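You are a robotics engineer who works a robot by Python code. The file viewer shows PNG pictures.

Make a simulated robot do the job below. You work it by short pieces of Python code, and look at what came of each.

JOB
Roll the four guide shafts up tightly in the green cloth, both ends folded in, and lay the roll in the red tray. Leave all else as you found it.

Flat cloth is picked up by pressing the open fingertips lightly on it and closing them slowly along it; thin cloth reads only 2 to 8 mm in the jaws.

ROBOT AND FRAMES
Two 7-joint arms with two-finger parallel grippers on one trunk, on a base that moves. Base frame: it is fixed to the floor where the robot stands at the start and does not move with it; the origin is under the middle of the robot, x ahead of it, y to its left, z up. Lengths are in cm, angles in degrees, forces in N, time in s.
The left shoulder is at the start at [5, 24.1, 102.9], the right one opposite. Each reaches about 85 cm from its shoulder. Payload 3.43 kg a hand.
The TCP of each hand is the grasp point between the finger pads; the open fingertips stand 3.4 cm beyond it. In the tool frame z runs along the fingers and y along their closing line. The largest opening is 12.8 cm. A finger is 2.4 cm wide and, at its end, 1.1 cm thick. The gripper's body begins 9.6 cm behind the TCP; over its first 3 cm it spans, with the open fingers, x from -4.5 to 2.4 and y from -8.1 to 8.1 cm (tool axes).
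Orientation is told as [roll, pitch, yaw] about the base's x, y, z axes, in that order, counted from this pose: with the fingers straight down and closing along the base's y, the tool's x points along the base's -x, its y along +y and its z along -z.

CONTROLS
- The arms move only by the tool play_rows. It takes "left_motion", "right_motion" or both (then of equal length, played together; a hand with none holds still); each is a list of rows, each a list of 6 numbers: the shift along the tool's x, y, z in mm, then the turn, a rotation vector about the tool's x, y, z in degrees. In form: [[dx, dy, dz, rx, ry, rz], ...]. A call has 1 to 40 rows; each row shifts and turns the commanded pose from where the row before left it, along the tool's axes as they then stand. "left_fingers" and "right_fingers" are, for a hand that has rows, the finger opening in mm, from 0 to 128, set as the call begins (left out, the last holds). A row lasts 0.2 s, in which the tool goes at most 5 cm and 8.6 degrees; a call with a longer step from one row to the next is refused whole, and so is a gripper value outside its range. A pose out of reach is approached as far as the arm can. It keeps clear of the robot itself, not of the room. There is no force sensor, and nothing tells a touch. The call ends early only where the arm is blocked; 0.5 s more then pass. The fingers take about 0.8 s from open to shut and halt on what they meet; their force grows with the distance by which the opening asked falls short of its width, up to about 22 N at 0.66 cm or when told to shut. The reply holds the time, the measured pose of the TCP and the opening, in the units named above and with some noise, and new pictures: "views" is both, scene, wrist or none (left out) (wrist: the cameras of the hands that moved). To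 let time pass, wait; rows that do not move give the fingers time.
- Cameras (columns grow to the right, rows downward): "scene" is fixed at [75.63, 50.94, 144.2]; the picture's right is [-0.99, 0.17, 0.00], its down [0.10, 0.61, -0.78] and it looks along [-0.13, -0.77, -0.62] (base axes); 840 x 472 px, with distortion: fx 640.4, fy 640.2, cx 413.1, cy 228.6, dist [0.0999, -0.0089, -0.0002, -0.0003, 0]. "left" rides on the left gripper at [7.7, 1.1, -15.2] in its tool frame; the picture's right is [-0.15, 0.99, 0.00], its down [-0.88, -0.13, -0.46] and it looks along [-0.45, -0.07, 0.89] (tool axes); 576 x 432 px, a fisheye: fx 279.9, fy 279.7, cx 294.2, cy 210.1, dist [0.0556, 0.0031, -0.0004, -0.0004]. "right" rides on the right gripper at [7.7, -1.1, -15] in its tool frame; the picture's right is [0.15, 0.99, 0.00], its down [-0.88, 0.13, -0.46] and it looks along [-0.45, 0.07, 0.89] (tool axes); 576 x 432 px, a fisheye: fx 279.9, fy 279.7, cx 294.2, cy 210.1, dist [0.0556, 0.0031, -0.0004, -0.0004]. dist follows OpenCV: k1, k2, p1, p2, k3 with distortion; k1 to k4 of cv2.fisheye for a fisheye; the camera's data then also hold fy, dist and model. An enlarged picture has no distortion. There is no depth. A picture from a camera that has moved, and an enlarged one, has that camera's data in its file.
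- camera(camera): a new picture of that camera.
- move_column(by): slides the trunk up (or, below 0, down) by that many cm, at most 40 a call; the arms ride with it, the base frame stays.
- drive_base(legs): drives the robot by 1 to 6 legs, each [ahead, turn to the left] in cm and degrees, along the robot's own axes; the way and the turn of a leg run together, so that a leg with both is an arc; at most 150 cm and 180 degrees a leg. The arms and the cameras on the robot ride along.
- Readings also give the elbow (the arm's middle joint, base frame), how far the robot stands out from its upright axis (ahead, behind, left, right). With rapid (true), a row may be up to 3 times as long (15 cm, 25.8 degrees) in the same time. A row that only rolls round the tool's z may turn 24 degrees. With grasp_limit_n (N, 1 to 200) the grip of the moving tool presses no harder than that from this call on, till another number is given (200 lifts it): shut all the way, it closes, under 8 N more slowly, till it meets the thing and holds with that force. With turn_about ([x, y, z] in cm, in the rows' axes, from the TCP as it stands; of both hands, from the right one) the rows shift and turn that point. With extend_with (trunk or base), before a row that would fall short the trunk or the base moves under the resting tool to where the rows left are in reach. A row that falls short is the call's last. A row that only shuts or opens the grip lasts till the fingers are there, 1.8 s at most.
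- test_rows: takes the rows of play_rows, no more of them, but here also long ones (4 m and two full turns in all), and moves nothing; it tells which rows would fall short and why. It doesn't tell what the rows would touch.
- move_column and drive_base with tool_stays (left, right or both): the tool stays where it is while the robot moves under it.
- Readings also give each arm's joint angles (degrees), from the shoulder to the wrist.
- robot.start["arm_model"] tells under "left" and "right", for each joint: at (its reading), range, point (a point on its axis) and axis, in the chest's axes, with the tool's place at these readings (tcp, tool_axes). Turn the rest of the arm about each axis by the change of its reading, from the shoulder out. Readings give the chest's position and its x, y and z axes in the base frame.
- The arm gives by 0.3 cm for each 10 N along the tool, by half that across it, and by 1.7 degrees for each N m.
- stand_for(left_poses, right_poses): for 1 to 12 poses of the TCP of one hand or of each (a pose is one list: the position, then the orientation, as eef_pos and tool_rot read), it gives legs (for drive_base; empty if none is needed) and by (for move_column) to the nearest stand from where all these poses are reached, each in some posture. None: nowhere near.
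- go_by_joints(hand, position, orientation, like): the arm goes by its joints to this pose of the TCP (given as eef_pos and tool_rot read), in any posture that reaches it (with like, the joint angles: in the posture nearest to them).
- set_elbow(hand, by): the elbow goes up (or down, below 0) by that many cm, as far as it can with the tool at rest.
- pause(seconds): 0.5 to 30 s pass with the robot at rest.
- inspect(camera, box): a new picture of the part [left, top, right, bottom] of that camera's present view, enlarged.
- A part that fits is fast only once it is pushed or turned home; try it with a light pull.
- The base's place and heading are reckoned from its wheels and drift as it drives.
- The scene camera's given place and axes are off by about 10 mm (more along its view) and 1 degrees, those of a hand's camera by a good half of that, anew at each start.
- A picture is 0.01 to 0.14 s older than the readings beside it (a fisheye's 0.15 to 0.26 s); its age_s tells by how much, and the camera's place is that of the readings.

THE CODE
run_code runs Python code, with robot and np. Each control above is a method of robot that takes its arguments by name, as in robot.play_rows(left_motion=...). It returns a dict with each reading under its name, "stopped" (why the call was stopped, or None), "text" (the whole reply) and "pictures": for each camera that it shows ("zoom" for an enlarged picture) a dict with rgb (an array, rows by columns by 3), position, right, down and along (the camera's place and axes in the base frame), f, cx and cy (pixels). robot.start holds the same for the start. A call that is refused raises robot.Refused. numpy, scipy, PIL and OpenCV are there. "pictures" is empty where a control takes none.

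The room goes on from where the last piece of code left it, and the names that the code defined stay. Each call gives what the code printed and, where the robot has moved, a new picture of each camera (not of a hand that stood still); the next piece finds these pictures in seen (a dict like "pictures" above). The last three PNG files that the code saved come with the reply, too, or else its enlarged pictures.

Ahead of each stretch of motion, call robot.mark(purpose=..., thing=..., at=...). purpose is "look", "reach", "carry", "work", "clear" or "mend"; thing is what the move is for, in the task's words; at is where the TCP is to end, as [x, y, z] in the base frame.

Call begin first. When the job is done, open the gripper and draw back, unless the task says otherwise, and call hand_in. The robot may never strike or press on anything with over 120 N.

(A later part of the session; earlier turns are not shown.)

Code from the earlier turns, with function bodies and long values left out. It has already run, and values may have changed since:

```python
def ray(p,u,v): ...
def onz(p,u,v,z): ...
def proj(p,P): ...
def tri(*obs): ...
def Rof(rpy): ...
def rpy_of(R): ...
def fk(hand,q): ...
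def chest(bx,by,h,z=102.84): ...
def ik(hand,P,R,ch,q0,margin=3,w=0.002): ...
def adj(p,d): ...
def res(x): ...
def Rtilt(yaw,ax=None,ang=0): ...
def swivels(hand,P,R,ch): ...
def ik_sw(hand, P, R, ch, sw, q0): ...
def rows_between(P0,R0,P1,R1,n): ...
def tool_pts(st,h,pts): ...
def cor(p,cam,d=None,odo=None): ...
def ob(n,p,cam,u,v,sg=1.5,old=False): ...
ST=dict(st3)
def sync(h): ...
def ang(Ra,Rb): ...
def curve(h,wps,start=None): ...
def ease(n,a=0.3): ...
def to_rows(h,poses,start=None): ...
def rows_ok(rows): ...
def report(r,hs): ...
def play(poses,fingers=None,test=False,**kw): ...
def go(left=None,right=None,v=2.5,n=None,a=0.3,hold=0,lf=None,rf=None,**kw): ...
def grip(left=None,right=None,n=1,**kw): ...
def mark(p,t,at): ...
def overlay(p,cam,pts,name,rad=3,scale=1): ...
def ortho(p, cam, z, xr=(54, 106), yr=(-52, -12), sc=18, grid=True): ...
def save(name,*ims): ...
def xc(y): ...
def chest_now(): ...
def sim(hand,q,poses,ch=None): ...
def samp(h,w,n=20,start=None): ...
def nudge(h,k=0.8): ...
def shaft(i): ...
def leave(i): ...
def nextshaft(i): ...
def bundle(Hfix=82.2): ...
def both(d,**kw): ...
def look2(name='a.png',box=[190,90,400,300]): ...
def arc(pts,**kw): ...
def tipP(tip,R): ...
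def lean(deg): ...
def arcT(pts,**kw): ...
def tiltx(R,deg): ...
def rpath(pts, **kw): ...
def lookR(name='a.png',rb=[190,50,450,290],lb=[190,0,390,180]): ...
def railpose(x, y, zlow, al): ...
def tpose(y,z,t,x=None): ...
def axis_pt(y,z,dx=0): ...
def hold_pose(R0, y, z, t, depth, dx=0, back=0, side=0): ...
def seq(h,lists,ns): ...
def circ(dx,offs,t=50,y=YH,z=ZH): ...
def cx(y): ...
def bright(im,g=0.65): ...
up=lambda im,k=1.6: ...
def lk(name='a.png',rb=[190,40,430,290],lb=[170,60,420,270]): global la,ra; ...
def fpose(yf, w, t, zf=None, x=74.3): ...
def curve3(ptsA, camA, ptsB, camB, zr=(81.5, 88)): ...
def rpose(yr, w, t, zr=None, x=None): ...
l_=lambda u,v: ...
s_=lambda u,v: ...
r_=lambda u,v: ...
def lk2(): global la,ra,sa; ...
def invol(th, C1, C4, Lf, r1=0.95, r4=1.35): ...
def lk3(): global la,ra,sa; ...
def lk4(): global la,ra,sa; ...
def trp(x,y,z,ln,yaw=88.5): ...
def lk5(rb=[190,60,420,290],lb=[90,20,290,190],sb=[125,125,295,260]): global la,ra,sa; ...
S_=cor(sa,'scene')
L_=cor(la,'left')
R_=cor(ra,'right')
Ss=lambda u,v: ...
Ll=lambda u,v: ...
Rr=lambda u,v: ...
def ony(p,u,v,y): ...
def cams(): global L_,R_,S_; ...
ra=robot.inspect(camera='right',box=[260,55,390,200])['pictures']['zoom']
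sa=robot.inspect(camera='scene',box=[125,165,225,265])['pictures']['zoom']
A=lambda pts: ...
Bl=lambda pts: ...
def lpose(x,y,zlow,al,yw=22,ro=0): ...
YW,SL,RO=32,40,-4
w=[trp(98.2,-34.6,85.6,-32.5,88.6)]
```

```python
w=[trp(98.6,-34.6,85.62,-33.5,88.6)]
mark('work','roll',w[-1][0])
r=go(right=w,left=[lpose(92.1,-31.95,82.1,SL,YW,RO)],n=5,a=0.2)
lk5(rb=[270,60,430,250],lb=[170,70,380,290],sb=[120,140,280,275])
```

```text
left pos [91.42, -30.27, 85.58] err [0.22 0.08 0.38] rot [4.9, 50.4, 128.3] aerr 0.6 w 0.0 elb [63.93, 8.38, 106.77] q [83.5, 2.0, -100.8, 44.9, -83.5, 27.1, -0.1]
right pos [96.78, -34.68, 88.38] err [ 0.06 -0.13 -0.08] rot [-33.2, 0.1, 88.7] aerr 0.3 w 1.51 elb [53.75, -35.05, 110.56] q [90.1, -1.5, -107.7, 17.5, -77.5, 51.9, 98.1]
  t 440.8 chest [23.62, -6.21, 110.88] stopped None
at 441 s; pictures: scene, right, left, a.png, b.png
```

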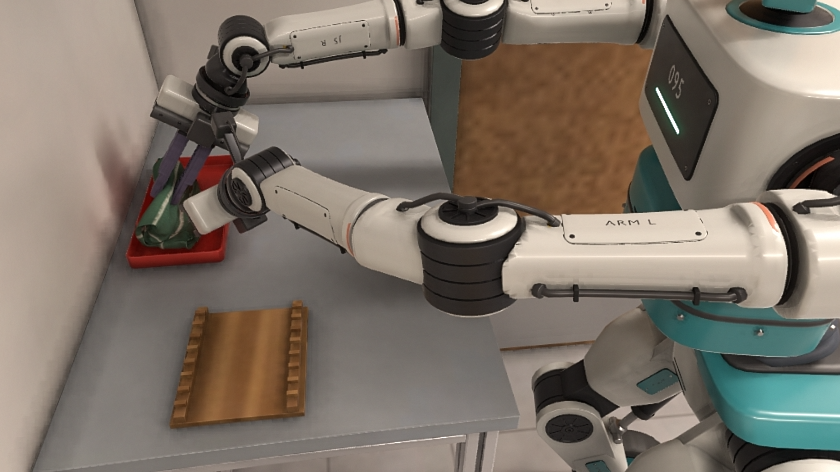

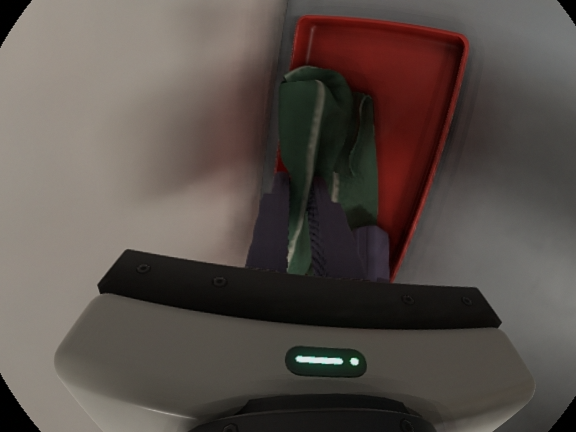

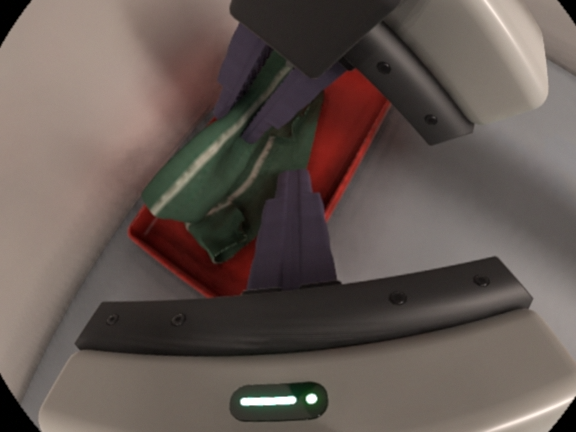

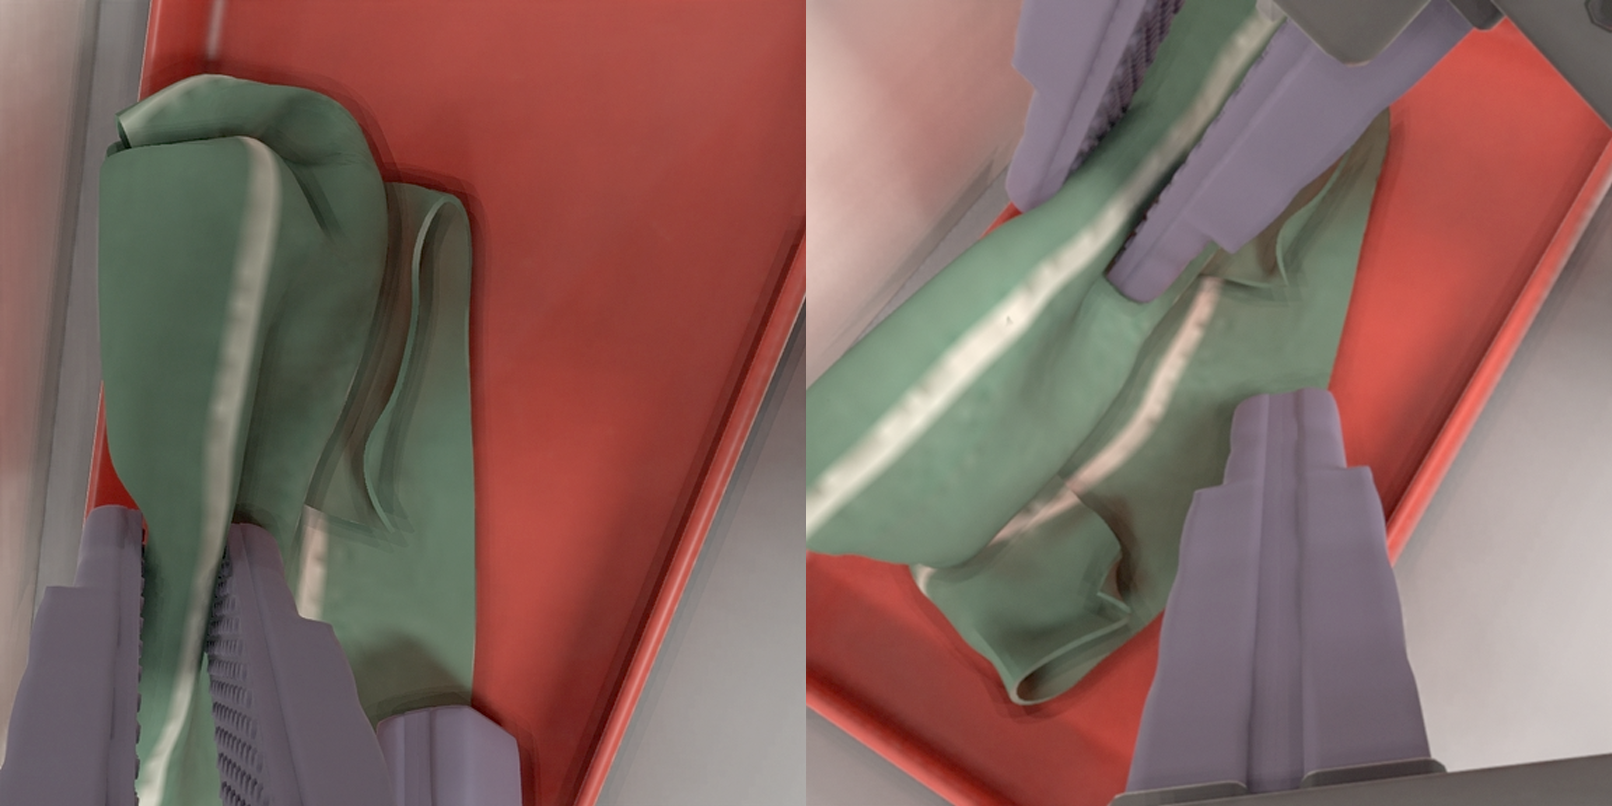

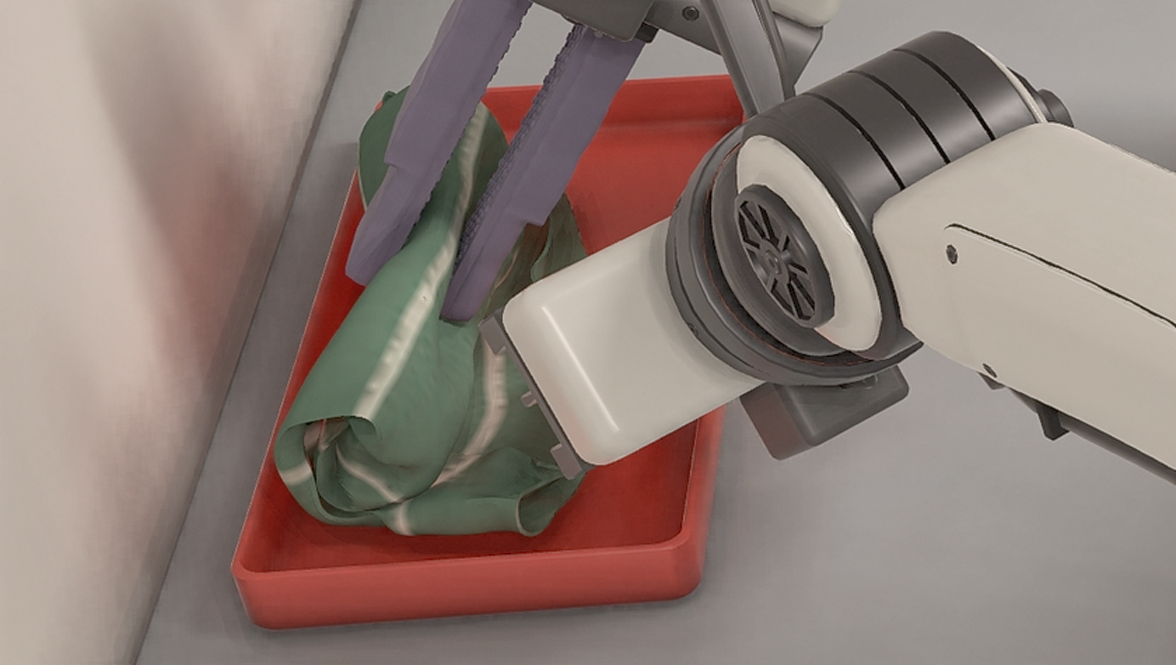

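```python
w=[trp(98.55,-34.6,84.85,-34,88.6)]
mark('carry','roll',w[-1][0])
r=go(right=w,n=5,a=0.2)
pl=[lpose(92.0,-31.5,84.4,SL,YW,RO),lpose(90.3,-28.0,87.6,39,29,-3),lpose(86.0,-22.5,89.0,36,20,0),lpose(80.5,-18.0,88.0,30,14,0)]
mark('clear','green cloth',pl[-1][0])
r=go(left=pl,v=2.2)
lk5(rb=[270,60,430,250],lb=[130,70,290,220],sb=[120,140,280,275])
```

```text
right pos [96.83, -34.47, 87.82] err [0.18 0.08 0.15] rot [-34.1, -0.1, 88.9] aerr 0.3 w 1.51 elb [53.79, -36.12, 110.45] q [90.1, 0.4, -108.6, 21.6, -78.6, 49.7, 100.9]
  t 442.1 chest [23.76, -6.13, 110.89] stopped None
left pos [80.02, -15.67, 90.76] err [0.09 0.06 0.02] rot [0.2, 60.1, 104.0] aerr 0.2 w 0.0 elb [61.46, 30.47, 106.87] q [81.6, 43.9, -93.5, 96.2, -74.2, 23.4, -26.2]
  t 446.1 chest [23.78, -6.14, 110.84] stopped None
at 446 s; pictures: scene, right, left, a.png, b.png
```

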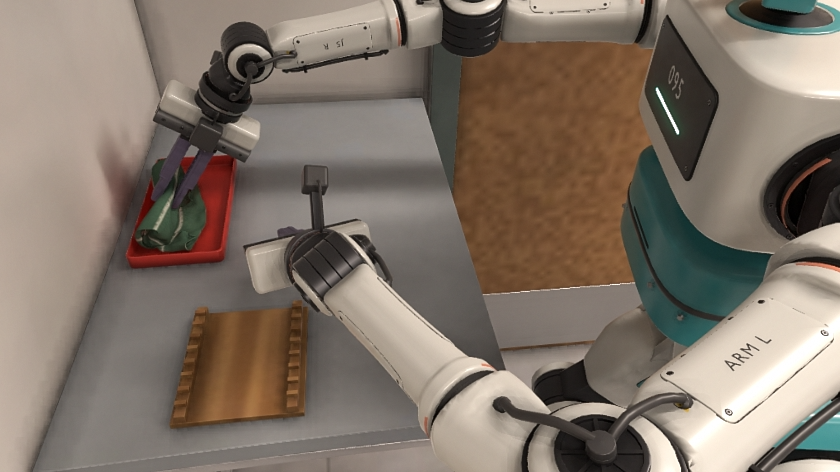

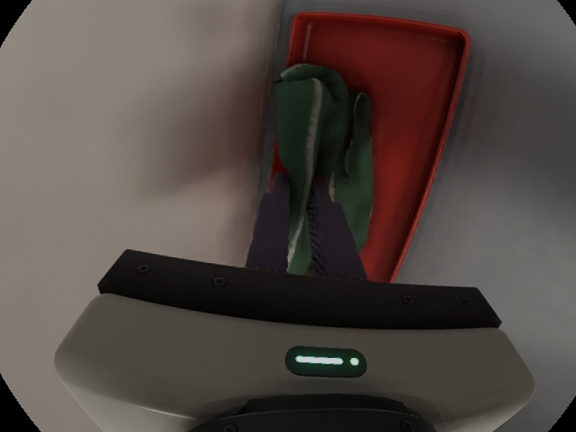

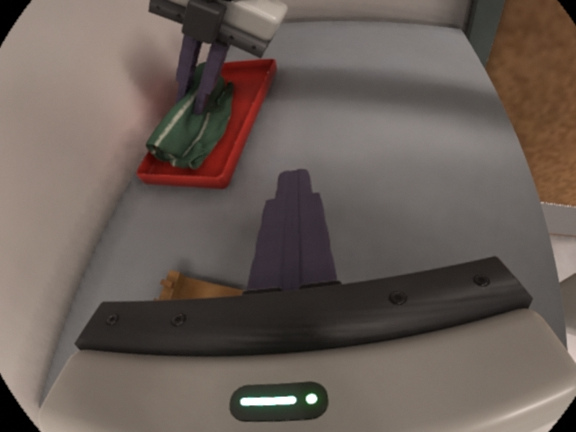

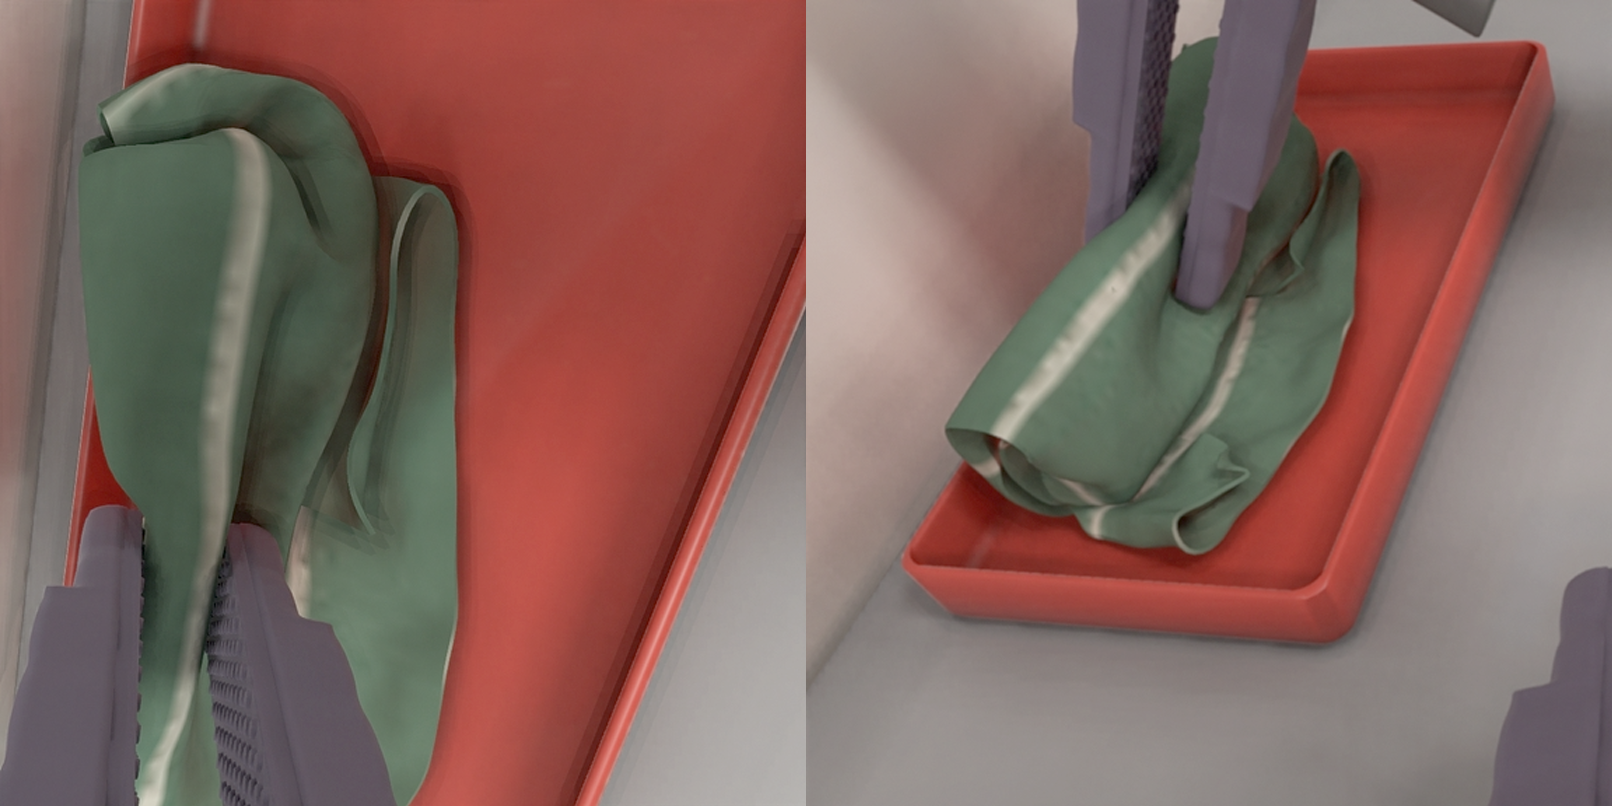

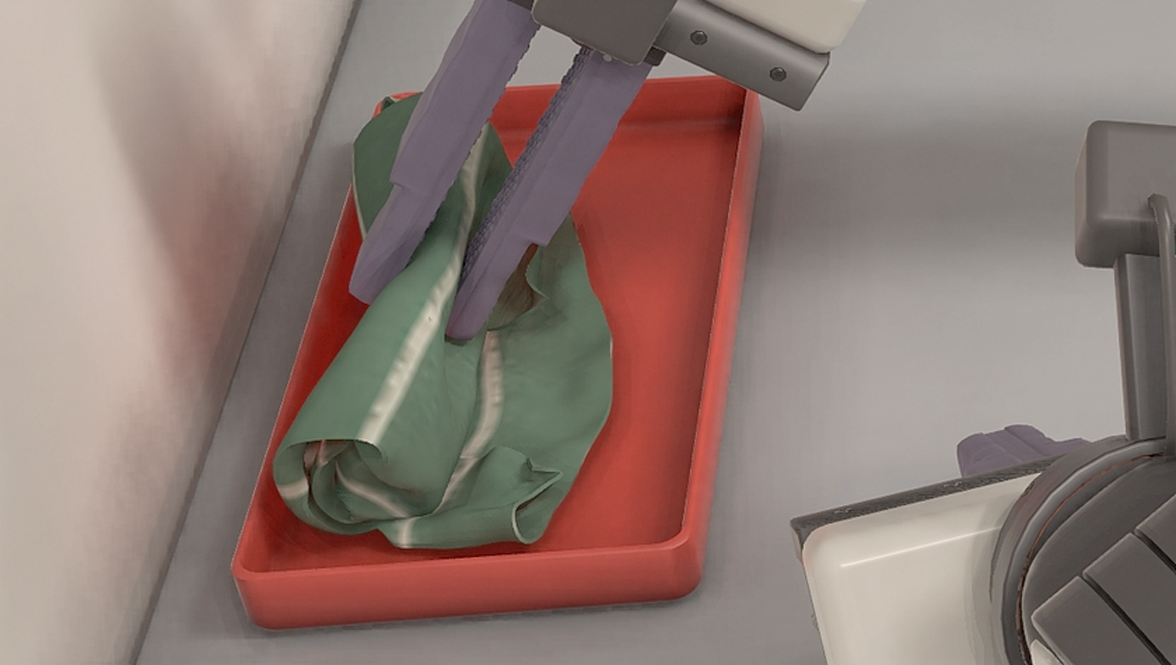

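```python
w=[trp(97.7,-34.6,84.8,-41,88.6),trp(96.6,-34.6,84.3,-50,88.6)]
f,Lc=curve('right',w); ps=[f(t) for t in np.linspace(0,1,9)[1:]]
q,E=sim('right',ST['right_joint angles'],ps); print(np.round(q),E[-1])
mark('work','roll',w[-1][0])
r=go(right=w,n=11,a=0.2)
lk5(rb=[250,50,430,250],lb=[130,70,290,220],sb=[120,140,280,275])
```

```text
[  99.   17. -126.   65. -119.   27.  158.] [ 50.75 -44.8  114.14]
right pos [94.28, -34.52, 86.82] err [0.28 0.02 0.33] rot [-50.2, -0.3, 88.5] aerr 0.4 w 1.52 elb [50.5, -45.64, 112.86] q [95.6, 18.3, -120.0, 63.9, -119.6, 29.9, 153.6]
  t 448.7 chest [23.74, -6.12, 110.91] stopped None
at 449 s; pictures: scene, right, a.png, b.png
```

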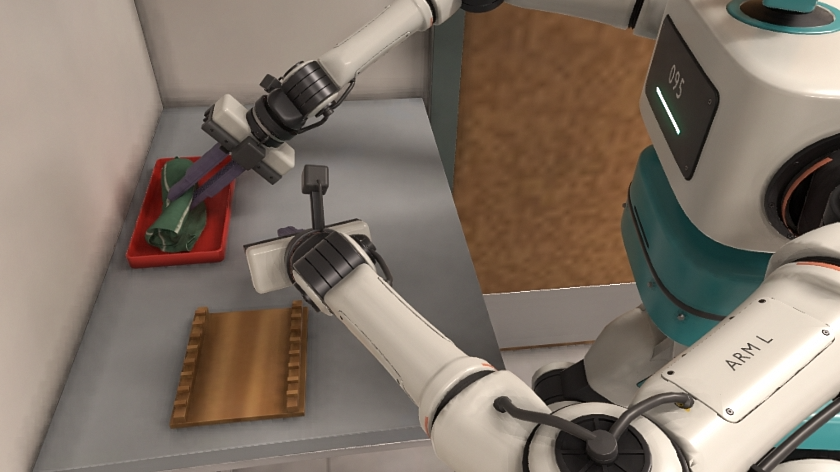

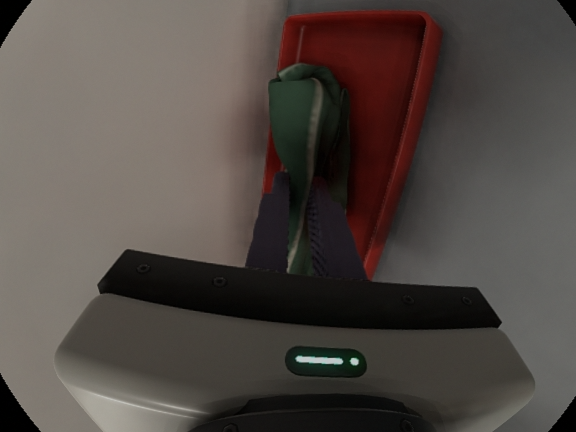

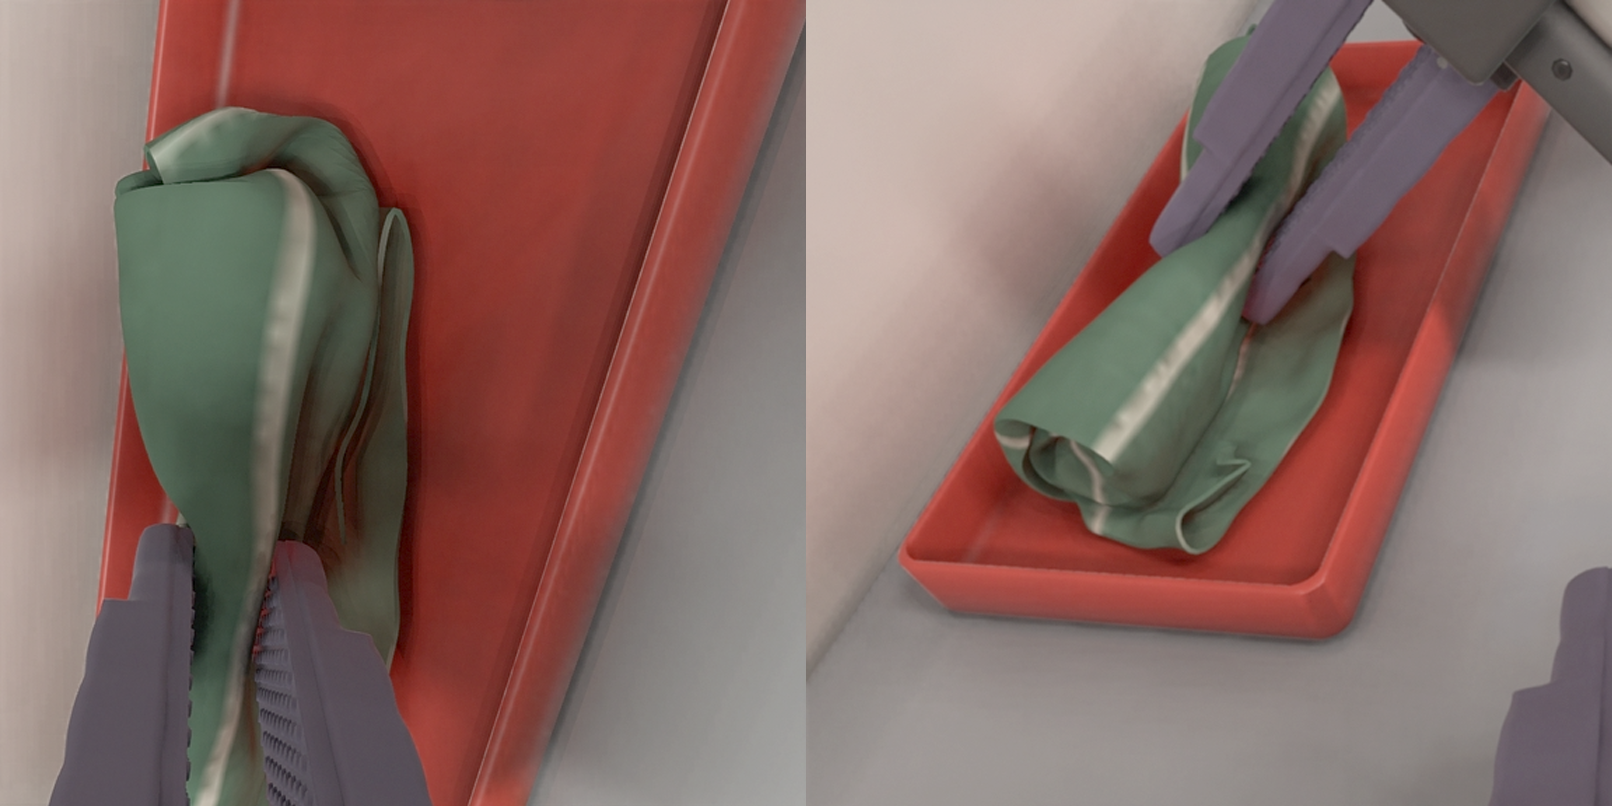

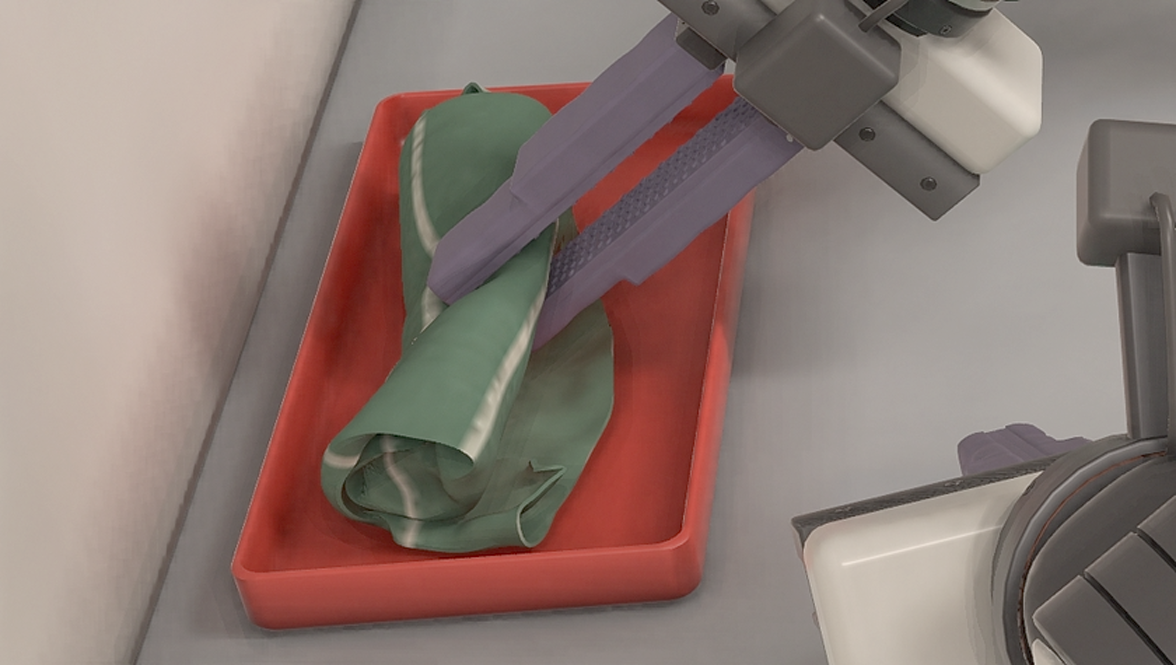

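```python
w=[trp(96.6,-34.6,84.55,-50,88.6)]
mark('clear','roll',trp(93.3,-34.6,87.3,-50,88.6)[0])
r=go(right=w,n=3,a=0.1,rf=2.3)
w=[trp(94.9,-34.6,85.7,-50,88.6),trp(93.3,-34.6,87.3,-50,88.6)]
r=go(right=w,n=10,a=0.2)
lk5(rb=[230,30,410,230],lb=[130,70,290,220],sb=[120,140,280,275])
```

```text
right pos [94.14, -34.6, 86.66] err [ 0.14 -0.06 -0.08] rot [-50.0, 0.2, 88.5] aerr 0.2 w 2.33 elb [50.41, -46.03, 111.62] q [93.8, 19.3, -116.0, 64.2, -121.1, 32.2, 151.1]
  t 454.8 chest [23.59, -6.18, 110.77] stopped None
right pos [90.91, -34.67, 89.56] err [ 0.21 -0.13  0.07] rot [-50.1, 0.1, 88.6] aerr 0.1 w 2.33 elb [47.93, -49.18, 112.8] q [95.8, 26.7, -111.1, 77.3, -126.9, 39.3, 154.6]
  t 457.1 chest [23.63, -6.2, 110.88] stopped None
at 457 s; pictures: scene, right, a.png, b.png
```

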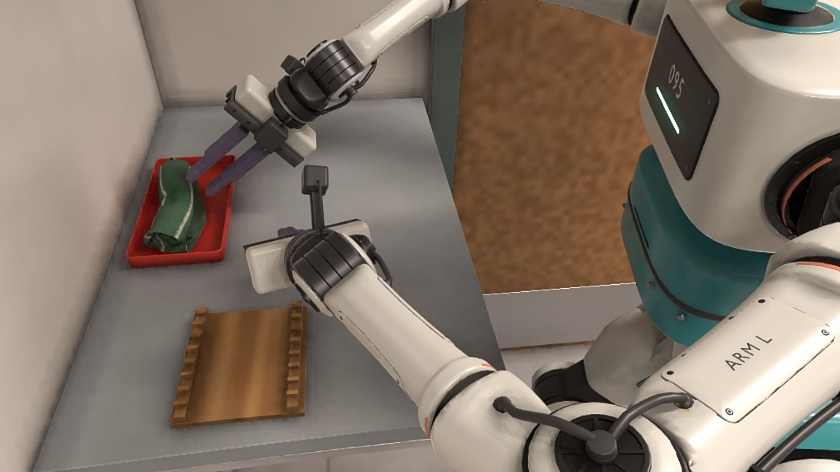

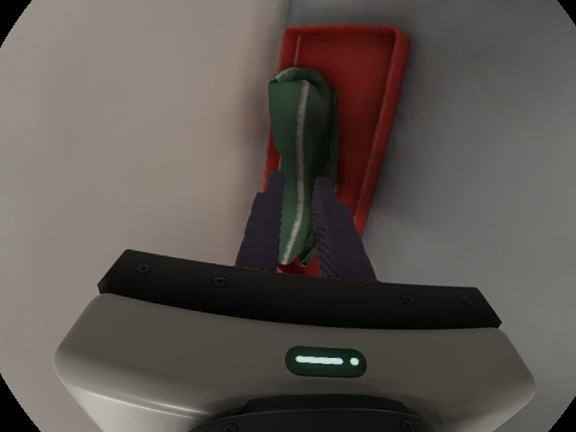

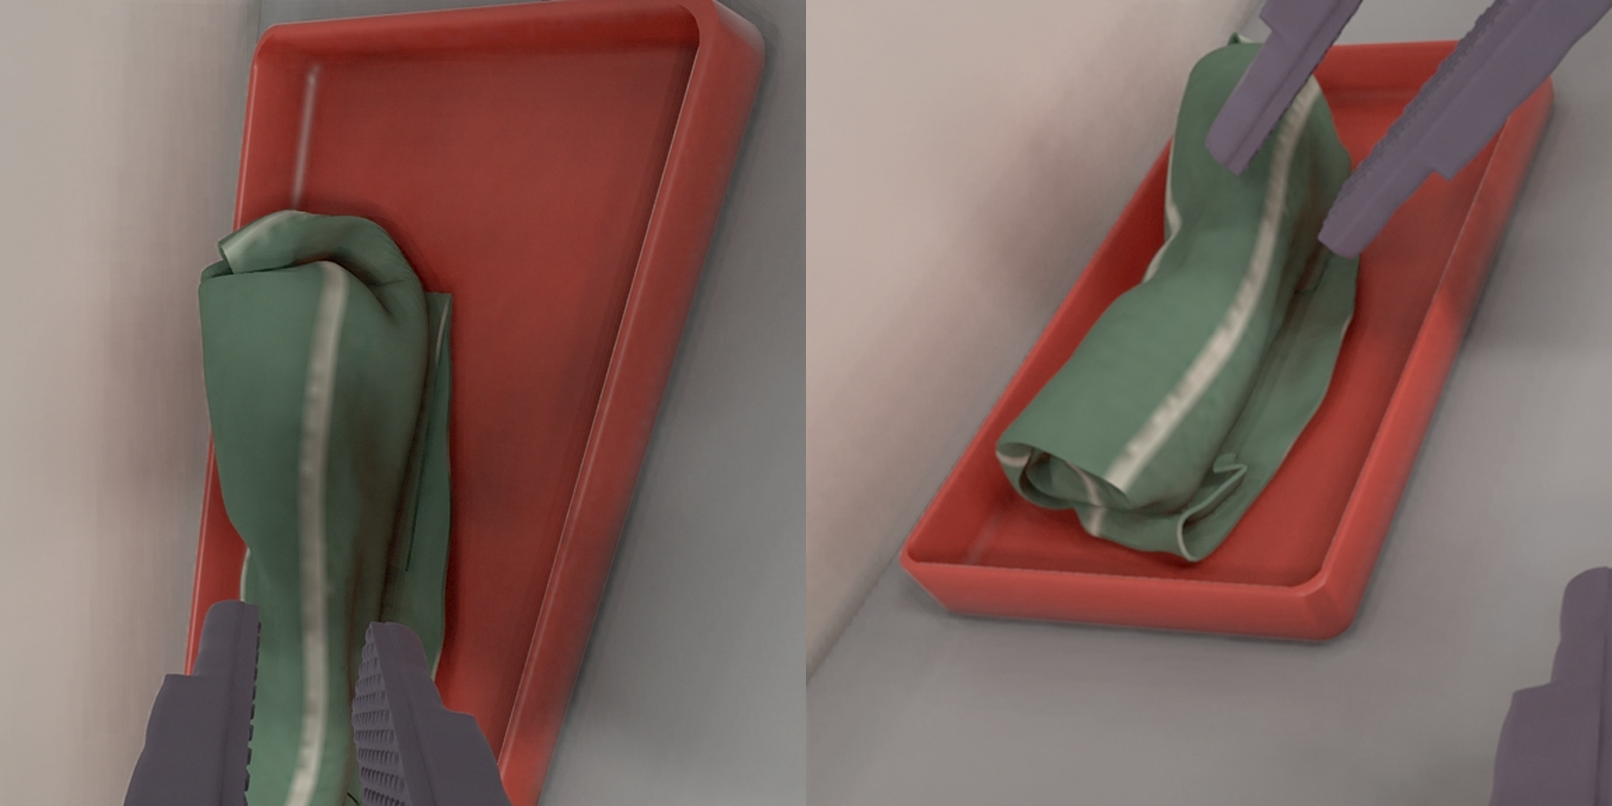

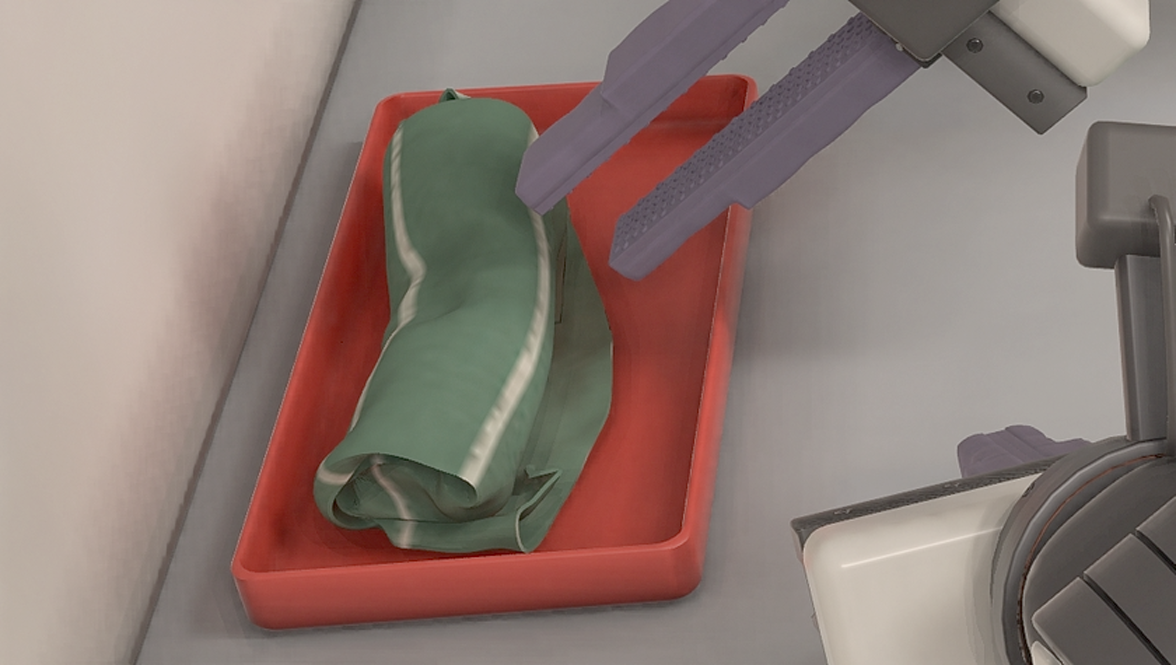

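```python
cams()
s3R=[(335,275),(325,340),(317,420),(313,500),(315,600),(316,700),(308,770),(298,800)]
s3L=[(1312,85),(1295,120),(1280,170),(1270,230),(1255,280),(1230,330),(1195,380),(1150,435),(1118,478)]
s3S=[(532,130),(534,215),(545,260),(543,310),(530,360),(505,405),(482,445),(468,476)]
print('s3 R-L',curve3(A(s3R),R_,Bl(s3L),L_,zr=(82,89)))
print('s3 R-S',curve3(A(s3R),R_,A(s3S),S_,zr=(82,89)))
s4S=[(400,130),(395,170),(400,230),(418,268),(406,310),(385,350),(365,395),(352,425)]
s4L=[(1170,150),(1168,190),(1177,220),(1160,255),(1145,280)]
print('s4',curve3(Bl(s4L),L_,A(s4S),S_,zr=(82,89)))
print('hem',[onz(*Ss(*p),82.9)[:2].round(2).tolist() for p in [(568,200),(590,270),(610,330),(611,400),(590,455),(555,515),(532,550)]])
print('front S',[onz(*Ss(*p),84.0)[:2].round(2).tolist() for p in [(555,230),(555,300),(548,360),(530,430),(515,490)]])
print('rear S',[onz(*Ss(*p),84.0)[:2].round(2).tolist() for p in [(385,160),(385,240),(390,310),(370,375),(345,435),(314,490)]])
print('rear S 85.5',[onz(*Ss(*p),85.5)[:2].round(2).tolist() for p in [(385,160),(385,240),(345,435),(314,490)]])
print('front R',[onz(*Rr(*p),83.2)[:2].round(2).tolist() for p in [(428,310),(420,400),(400,490),(385,580)]])
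print('hem R',[onz(*Rr(*p),82.9)[:2].round(2).tolist() for p in [(451,295),(451,400),(449,520),(444,620),(437,680)]])
print('ends',tri(Rr(222,242),Ss(447,90)),tri(Ll(1118,480),Ss(468,477)),tri(Ll(1020,458),Ss(345,472)))
```

```text
s3 R-L [[ 97.95 -42.53  83.93   0.26]
 [ 97.1  -41.12  84.74   0.16]
 [ 96.44 -39.39  85.24   0.19]
 [ 95.84 -37.65  85.55   0.2 ]
 [ 95.38 -35.28  85.41   0.21]
 [ 95.64 -32.29  84.53   4.84]
 [ 94.54 -30.92  85.52   8.24]
 [ 94.17 -30.36  86.08   4.87]]
s3 R-S [[ 96.05 -42.51  85.69  11.14]
 [ 95.58 -41.22  86.15   2.31]
 [ 95.31 -39.58  86.29   0.47]
 [ 95.13 -37.85  86.22   0.32]
 [ 94.81 -35.53  85.97   0.39]
 [ 94.43 -33.02  85.76   0.36]
 [ 94.41 -31.02  85.66   0.15]
 [ 94.34 -30.22  85.9    0.22]]
s4 [[ 99.19 -38.22  86.61   0.4 ]
 [ 99.05 -37.03  86.05   0.26]
 [ 98.96 -36.61  85.31   0.24]
 [ 98.17 -34.07  85.87   0.13]
 [ 98.2  -32.98  85.83   0.28]]
hem [[95.02, -41.86], [93.98, -37.79], [93.1, -34.48], [92.78, -30.89], [93.16, -28.29], [93.9, -25.63], [94.39, -24.13]]
front S [[94.92, -38.54], [94.56, -34.72], [94.48, -31.64], [94.66, -28.27], [94.8, -25.53]]
rear S [[100.68, -43.23], [100.07, -38.61], [99.42, -34.79], [99.55, -31.53], [99.86, -28.7], [100.35, -26.24]]
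rear S 85.5 [[100.06, -40.87], [99.47, -36.37], [99.26, -26.72], [99.74, -24.32]]
front R [[95.43, -42.1], [95.16, -40.15], [95.25, -37.98], [95.19, -35.67]]
hem R [[95.09, -42.48], [94.47, -40.28], [93.78, -37.6], [93.27, -35.21], [93.08, -33.65]]
ends (array([ 98.25, -42.76,  86.96]), [0.19, 0.19]) (array([ 95.98, -25.45,  85.06]), [0.32, 0.32]) (array([ 99.42, -26.29,  84.92]), [0.32, 0.32])
at 457 s; pictures: none, as the robot has not moved
```

```python
def cpose(xc,zc,ln,y=-34.5,off=1.1):
    a=np.radians(-ln); return trp(xc+off*np.cos(a),y,zc+off*np.sin(a),ln,88.6)
w=[cpose(94.8,87.6,-48),cpose(98.4,87.6,-44),cpose(100.0,85.9,-42),cpose(99.8,84.5,-42),cpose(99.2,83.6,-42)]
w2=[cpose(98.1,83.85,-42),cpose(96.5,84.55,-42)]
f,Lc=curve('right',w+w2); ps=[f(t) for t in np.linspace(0,1,25)[1:]]
t=robot.test_rows(right_motion=to_rows('right',ps)); print(t['text'])
if 'every row' in t['text']:
    mark('reach','roll',w[-1][0])
    r=go(right=w,v=1.3,rf=0)
    mark('work','roll',w2[-1][0])
    r=go(right=w2,n=9,a=0.15)
    lk5(rb=[230,30,410,230],lb=[130,70,290,220],sb=[120,140,280,275])
```

```text
every row is in reach
right pos [97.87, -34.46, 86.8] err [ 0.13 -0.02 -0.06] rot [-41.9, 0.3, 88.5] aerr 0.3 w 0.0 elb [53.07, -39.49, 108.96] q [87.6, 6.7, -103.5, 34.5, -96.5, 40.5, 114.4]
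  t 460.2 chest [23.64, -6.2, 110.88] stopped None
right pos [95.12, -34.54, 87.8] err [ 0.08 -0.1  -0.01] rot [-41.9, 0.3, 88.5] aerr 0.3 w 0.0 elb [51.4, -43.57, 111.76] q [91.8, 14.6, -108.4, 51.7, -102.2, 40.5, 127.5]
  t 462.5 chest [23.53, -6.14, 111.14] stopped None
at 462 s; pictures: scene, right, a.png, b.png
```

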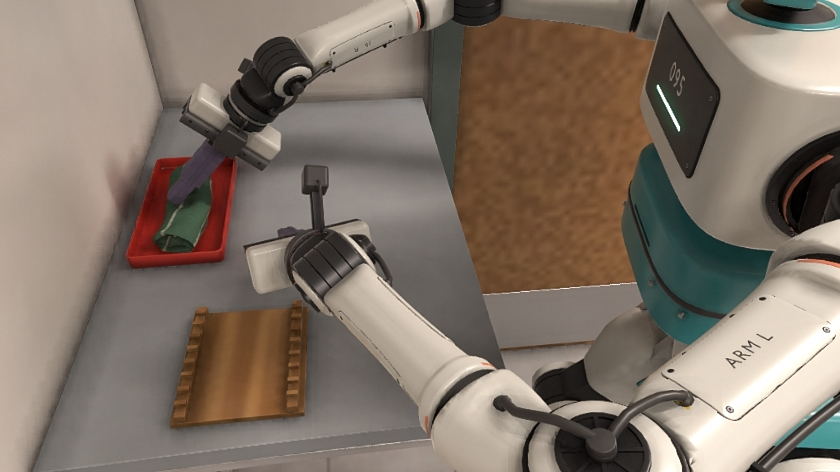

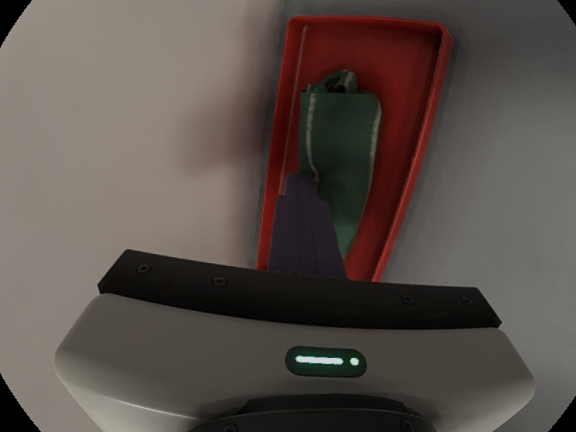

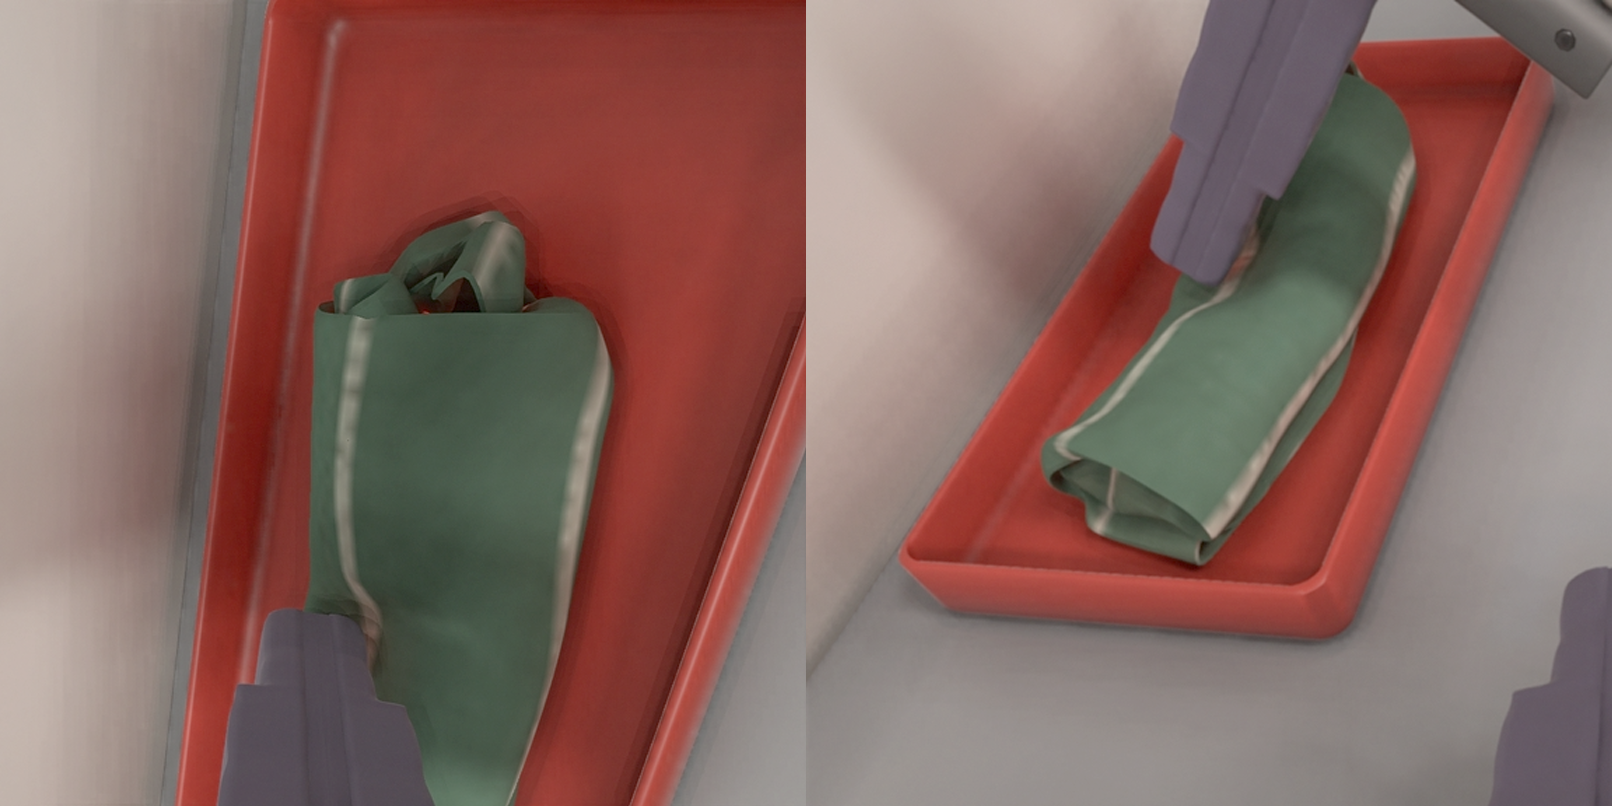

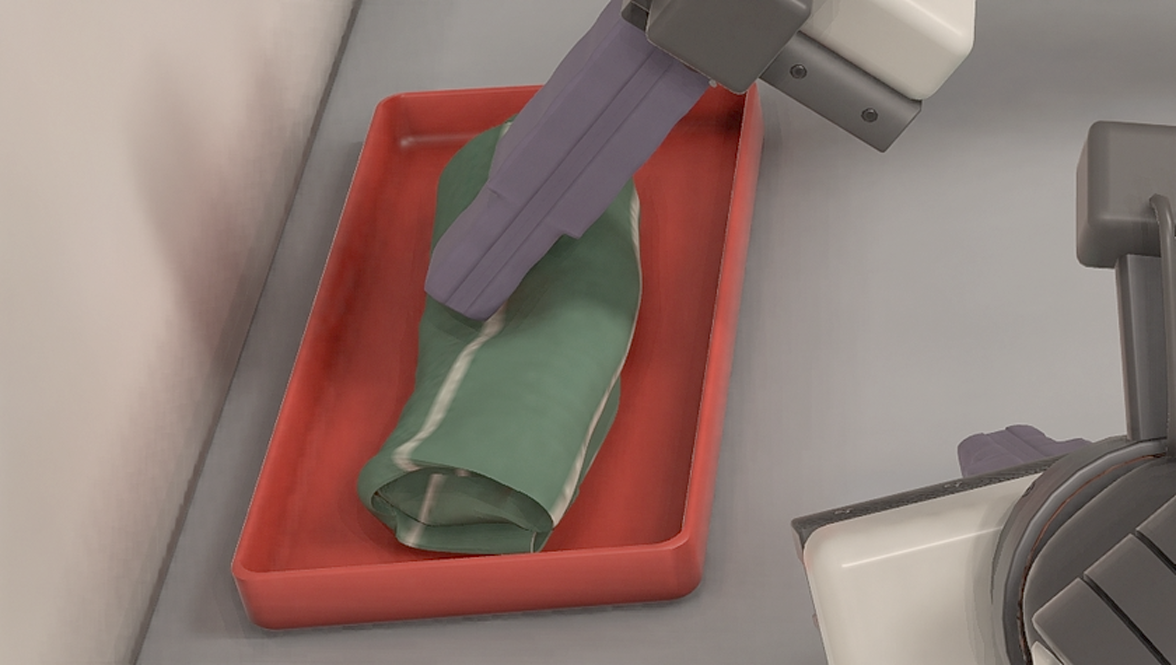

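```python
cams()
s3R=[(598,340),(600,380),(585,450),(572,530),(560,620),(550,680),(535,740),(515,795)]
s3L=[(1410,160),(1398,205),(1385,255),(1360,305),(1340,345),(1300,395),(1265,450),(1235,495),(1212,533)]
s3S=[(634,195),(637,240),(639,290),(630,345),(610,395),(590,440),(572,485),(553,520)]
print('s3 R-L',curve3(A(s3R),R_,Bl(s3L),L_,zr=(82,89)))
print('s3 L-S',curve3(Bl(s3L),L_,A(s3S),S_,zr=(82,89)))
s4S=[(495,325),(465,355),(445,395),(425,430),(402,455)]
s4L=[(1250,250),(1225,290),(1185,320),(1150,355),(1110,405),(1065,440)]
print('s4',curve3(Bl(s4L),L_,A(s4S),S_,zr=(82,89)))
print('s4 -y',tri(Rr(362,318),Ss(508,122)))
print('front S',[onz(*Ss(*p),84.0)[:2].round(2).tolist() for p in [(637,200),(642,280),(630,350),(600,425),(575,490),(555,525)]])
print('rear S',[onz(*Ss(*p),83.7)[:2].round(2).tolist() for p in [(440,180),(432,250),(418,340),(414,400),(385,445),(358,490)]])
print('front R',[onz(*Rr(*p),83.7)[:2].round(2).tolist() for p in [(600,320),(614,380),(595,500),(565,630),(540,730)]])
print('rear R',[onz(*Rr(*p),84.5)[:2].round(2).tolist() for p in [(315,315),(310,450),(308,600)]])
print('hem',[onz(*Ss(*p),82.9)[:2].round(2).tolist() for p in [(619,380),(617,415),(595,455),(545,545)]])
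print(ST['trunk travel left (down, up)'],ST['chest axes'])
save('a.png',bright(ortho(ra,'right',84.3,xr=(86,106),yr=(-50,-20),sc=28)),bright(ortho(sa,'scene',84.3,xr=(86,106),yr=(-50,-20),sc=28)))
```

```text
s3 R-L [[ 93.12 -42.1   83.58   5.24]
 [ 92.73 -41.48  83.93   7.31]
 [ 92.36 -40.37  84.64   3.93]
 [ 91.87 -39.16  85.41   1.58]
 [ 91.34 -37.83  86.15   0.08]
 [ 91.27 -36.74  86.05   0.1 ]
 [ 91.63 -35.16  85.1    0.1 ]
 [ 91.81 -33.8   84.88   0.23]]
s3 L-S [[ 92.48 -40.27  84.74  14.43]
 [ 92.36 -38.22  84.53   0.1 ]
 [ 92.13 -35.89  84.43   0.08]
 [ 91.88 -33.03  84.85   0.18]
 [ 91.89 -31.24  84.92   0.23]
 [ 91.98 -28.65  85.45   0.27]
 [ 92.39 -26.82  85.27   0.2 ]
 [ 92.69 -25.32  85.2    0.06]
 [ 92.95 -24.18  85.06   0.24]]
s4 [[ 96.5  -35.93  84.67  43.91]
 [ 96.04 -33.27  85.24  19.03]
 [ 95.4  -30.24  86.57   3.13]
 [ 96.   -29.03  86.43   0.16]
 [ 96.41 -27.21  86.36   0.23]
 [ 96.44 -25.32  86.96   0.13]]
s4 -y (array([ 96.4 , -41.85,  86.08]), [0.09, 0.09])
front S [[92.52, -39.94], [92.04, -35.47], [92.12, -31.85], [92.69, -28.26], [93.13, -25.32], [93.54, -23.81]]
rear S [[98.92, -42.3], [98.68, -38.32], [98.5, -33.55], [98.24, -30.54], [98.78, -28.47], [99.25, -26.46]]
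front R [[93.12, -42.43], [92.58, -41.51], [92.33, -39.45], [92.21, -36.94], [92.16, -34.78]]
rear R [[98.94, -41.72], [98.56, -39.07], [97.99, -35.85]]
hem [[92.62, -31.87], [92.54, -30.13], [93.02, -28.28], [94.05, -24.31]]
[-28.0, 12.1] [[0.9744, -0.2249, 0.0], [0.2249, 0.9744, 0.0], [0.0, 0.0, 1.0]]
at 462 s; pictures: a.png
```

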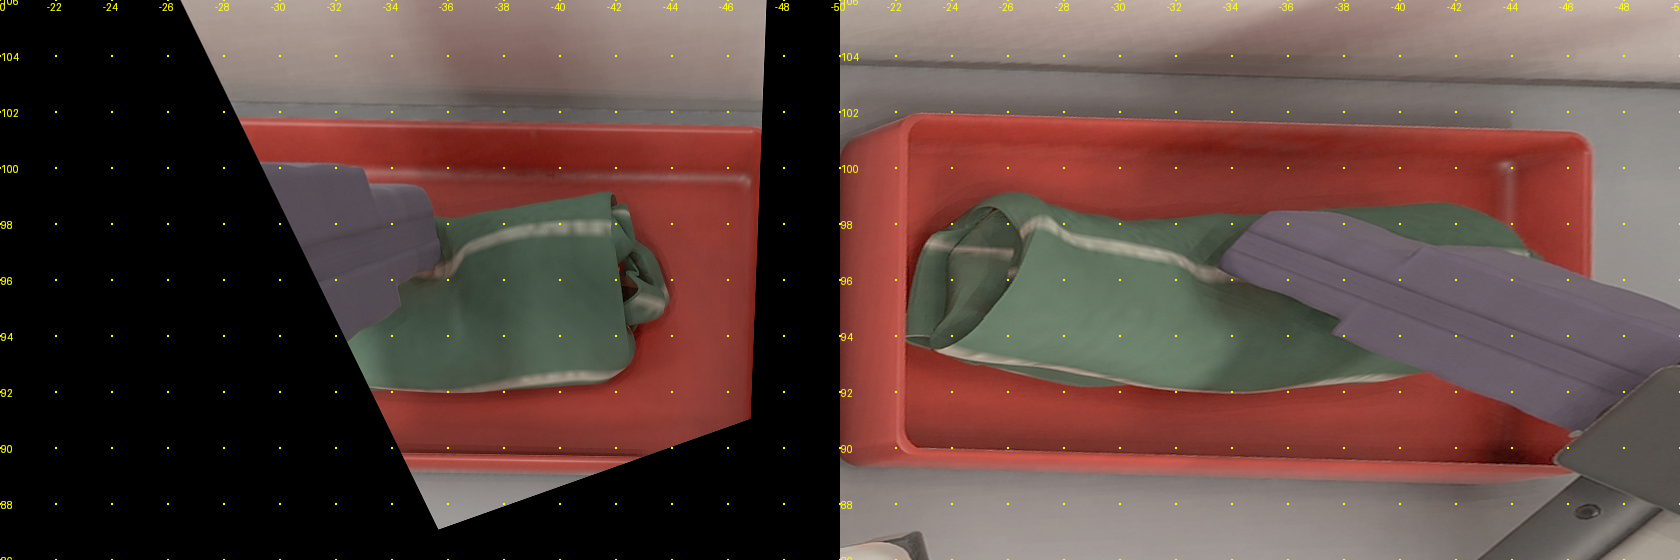

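```python
w=[cpose(97.0,85.4,-42),cpose(96.8,87.3,-42),cpose(94.5,89.5,-40)]
mark('clear','roll',w[-1][0])
r=go(right=w,n=9,a=0.25)
lk5(rb=[230,60,410,270],lb=[130,70,290,220],sb=[120,140,280,275])
```

```text
right pos [93.25, -34.43, 92.81] err [ 0.09  0.02 -0.  ] rot [-40.0, -0.1, 88.6] aerr 0.1 w 0.0 elb [50.59, -45.03, 114.31] q [97.8, 18.4, -106.5, 59.0, -99.6, 47.7, 127.5]
  t 464.7 chest [23.54, -6.14, 111.14] stopped None
at 465 s; pictures: scene, right, a.png, b.png
```

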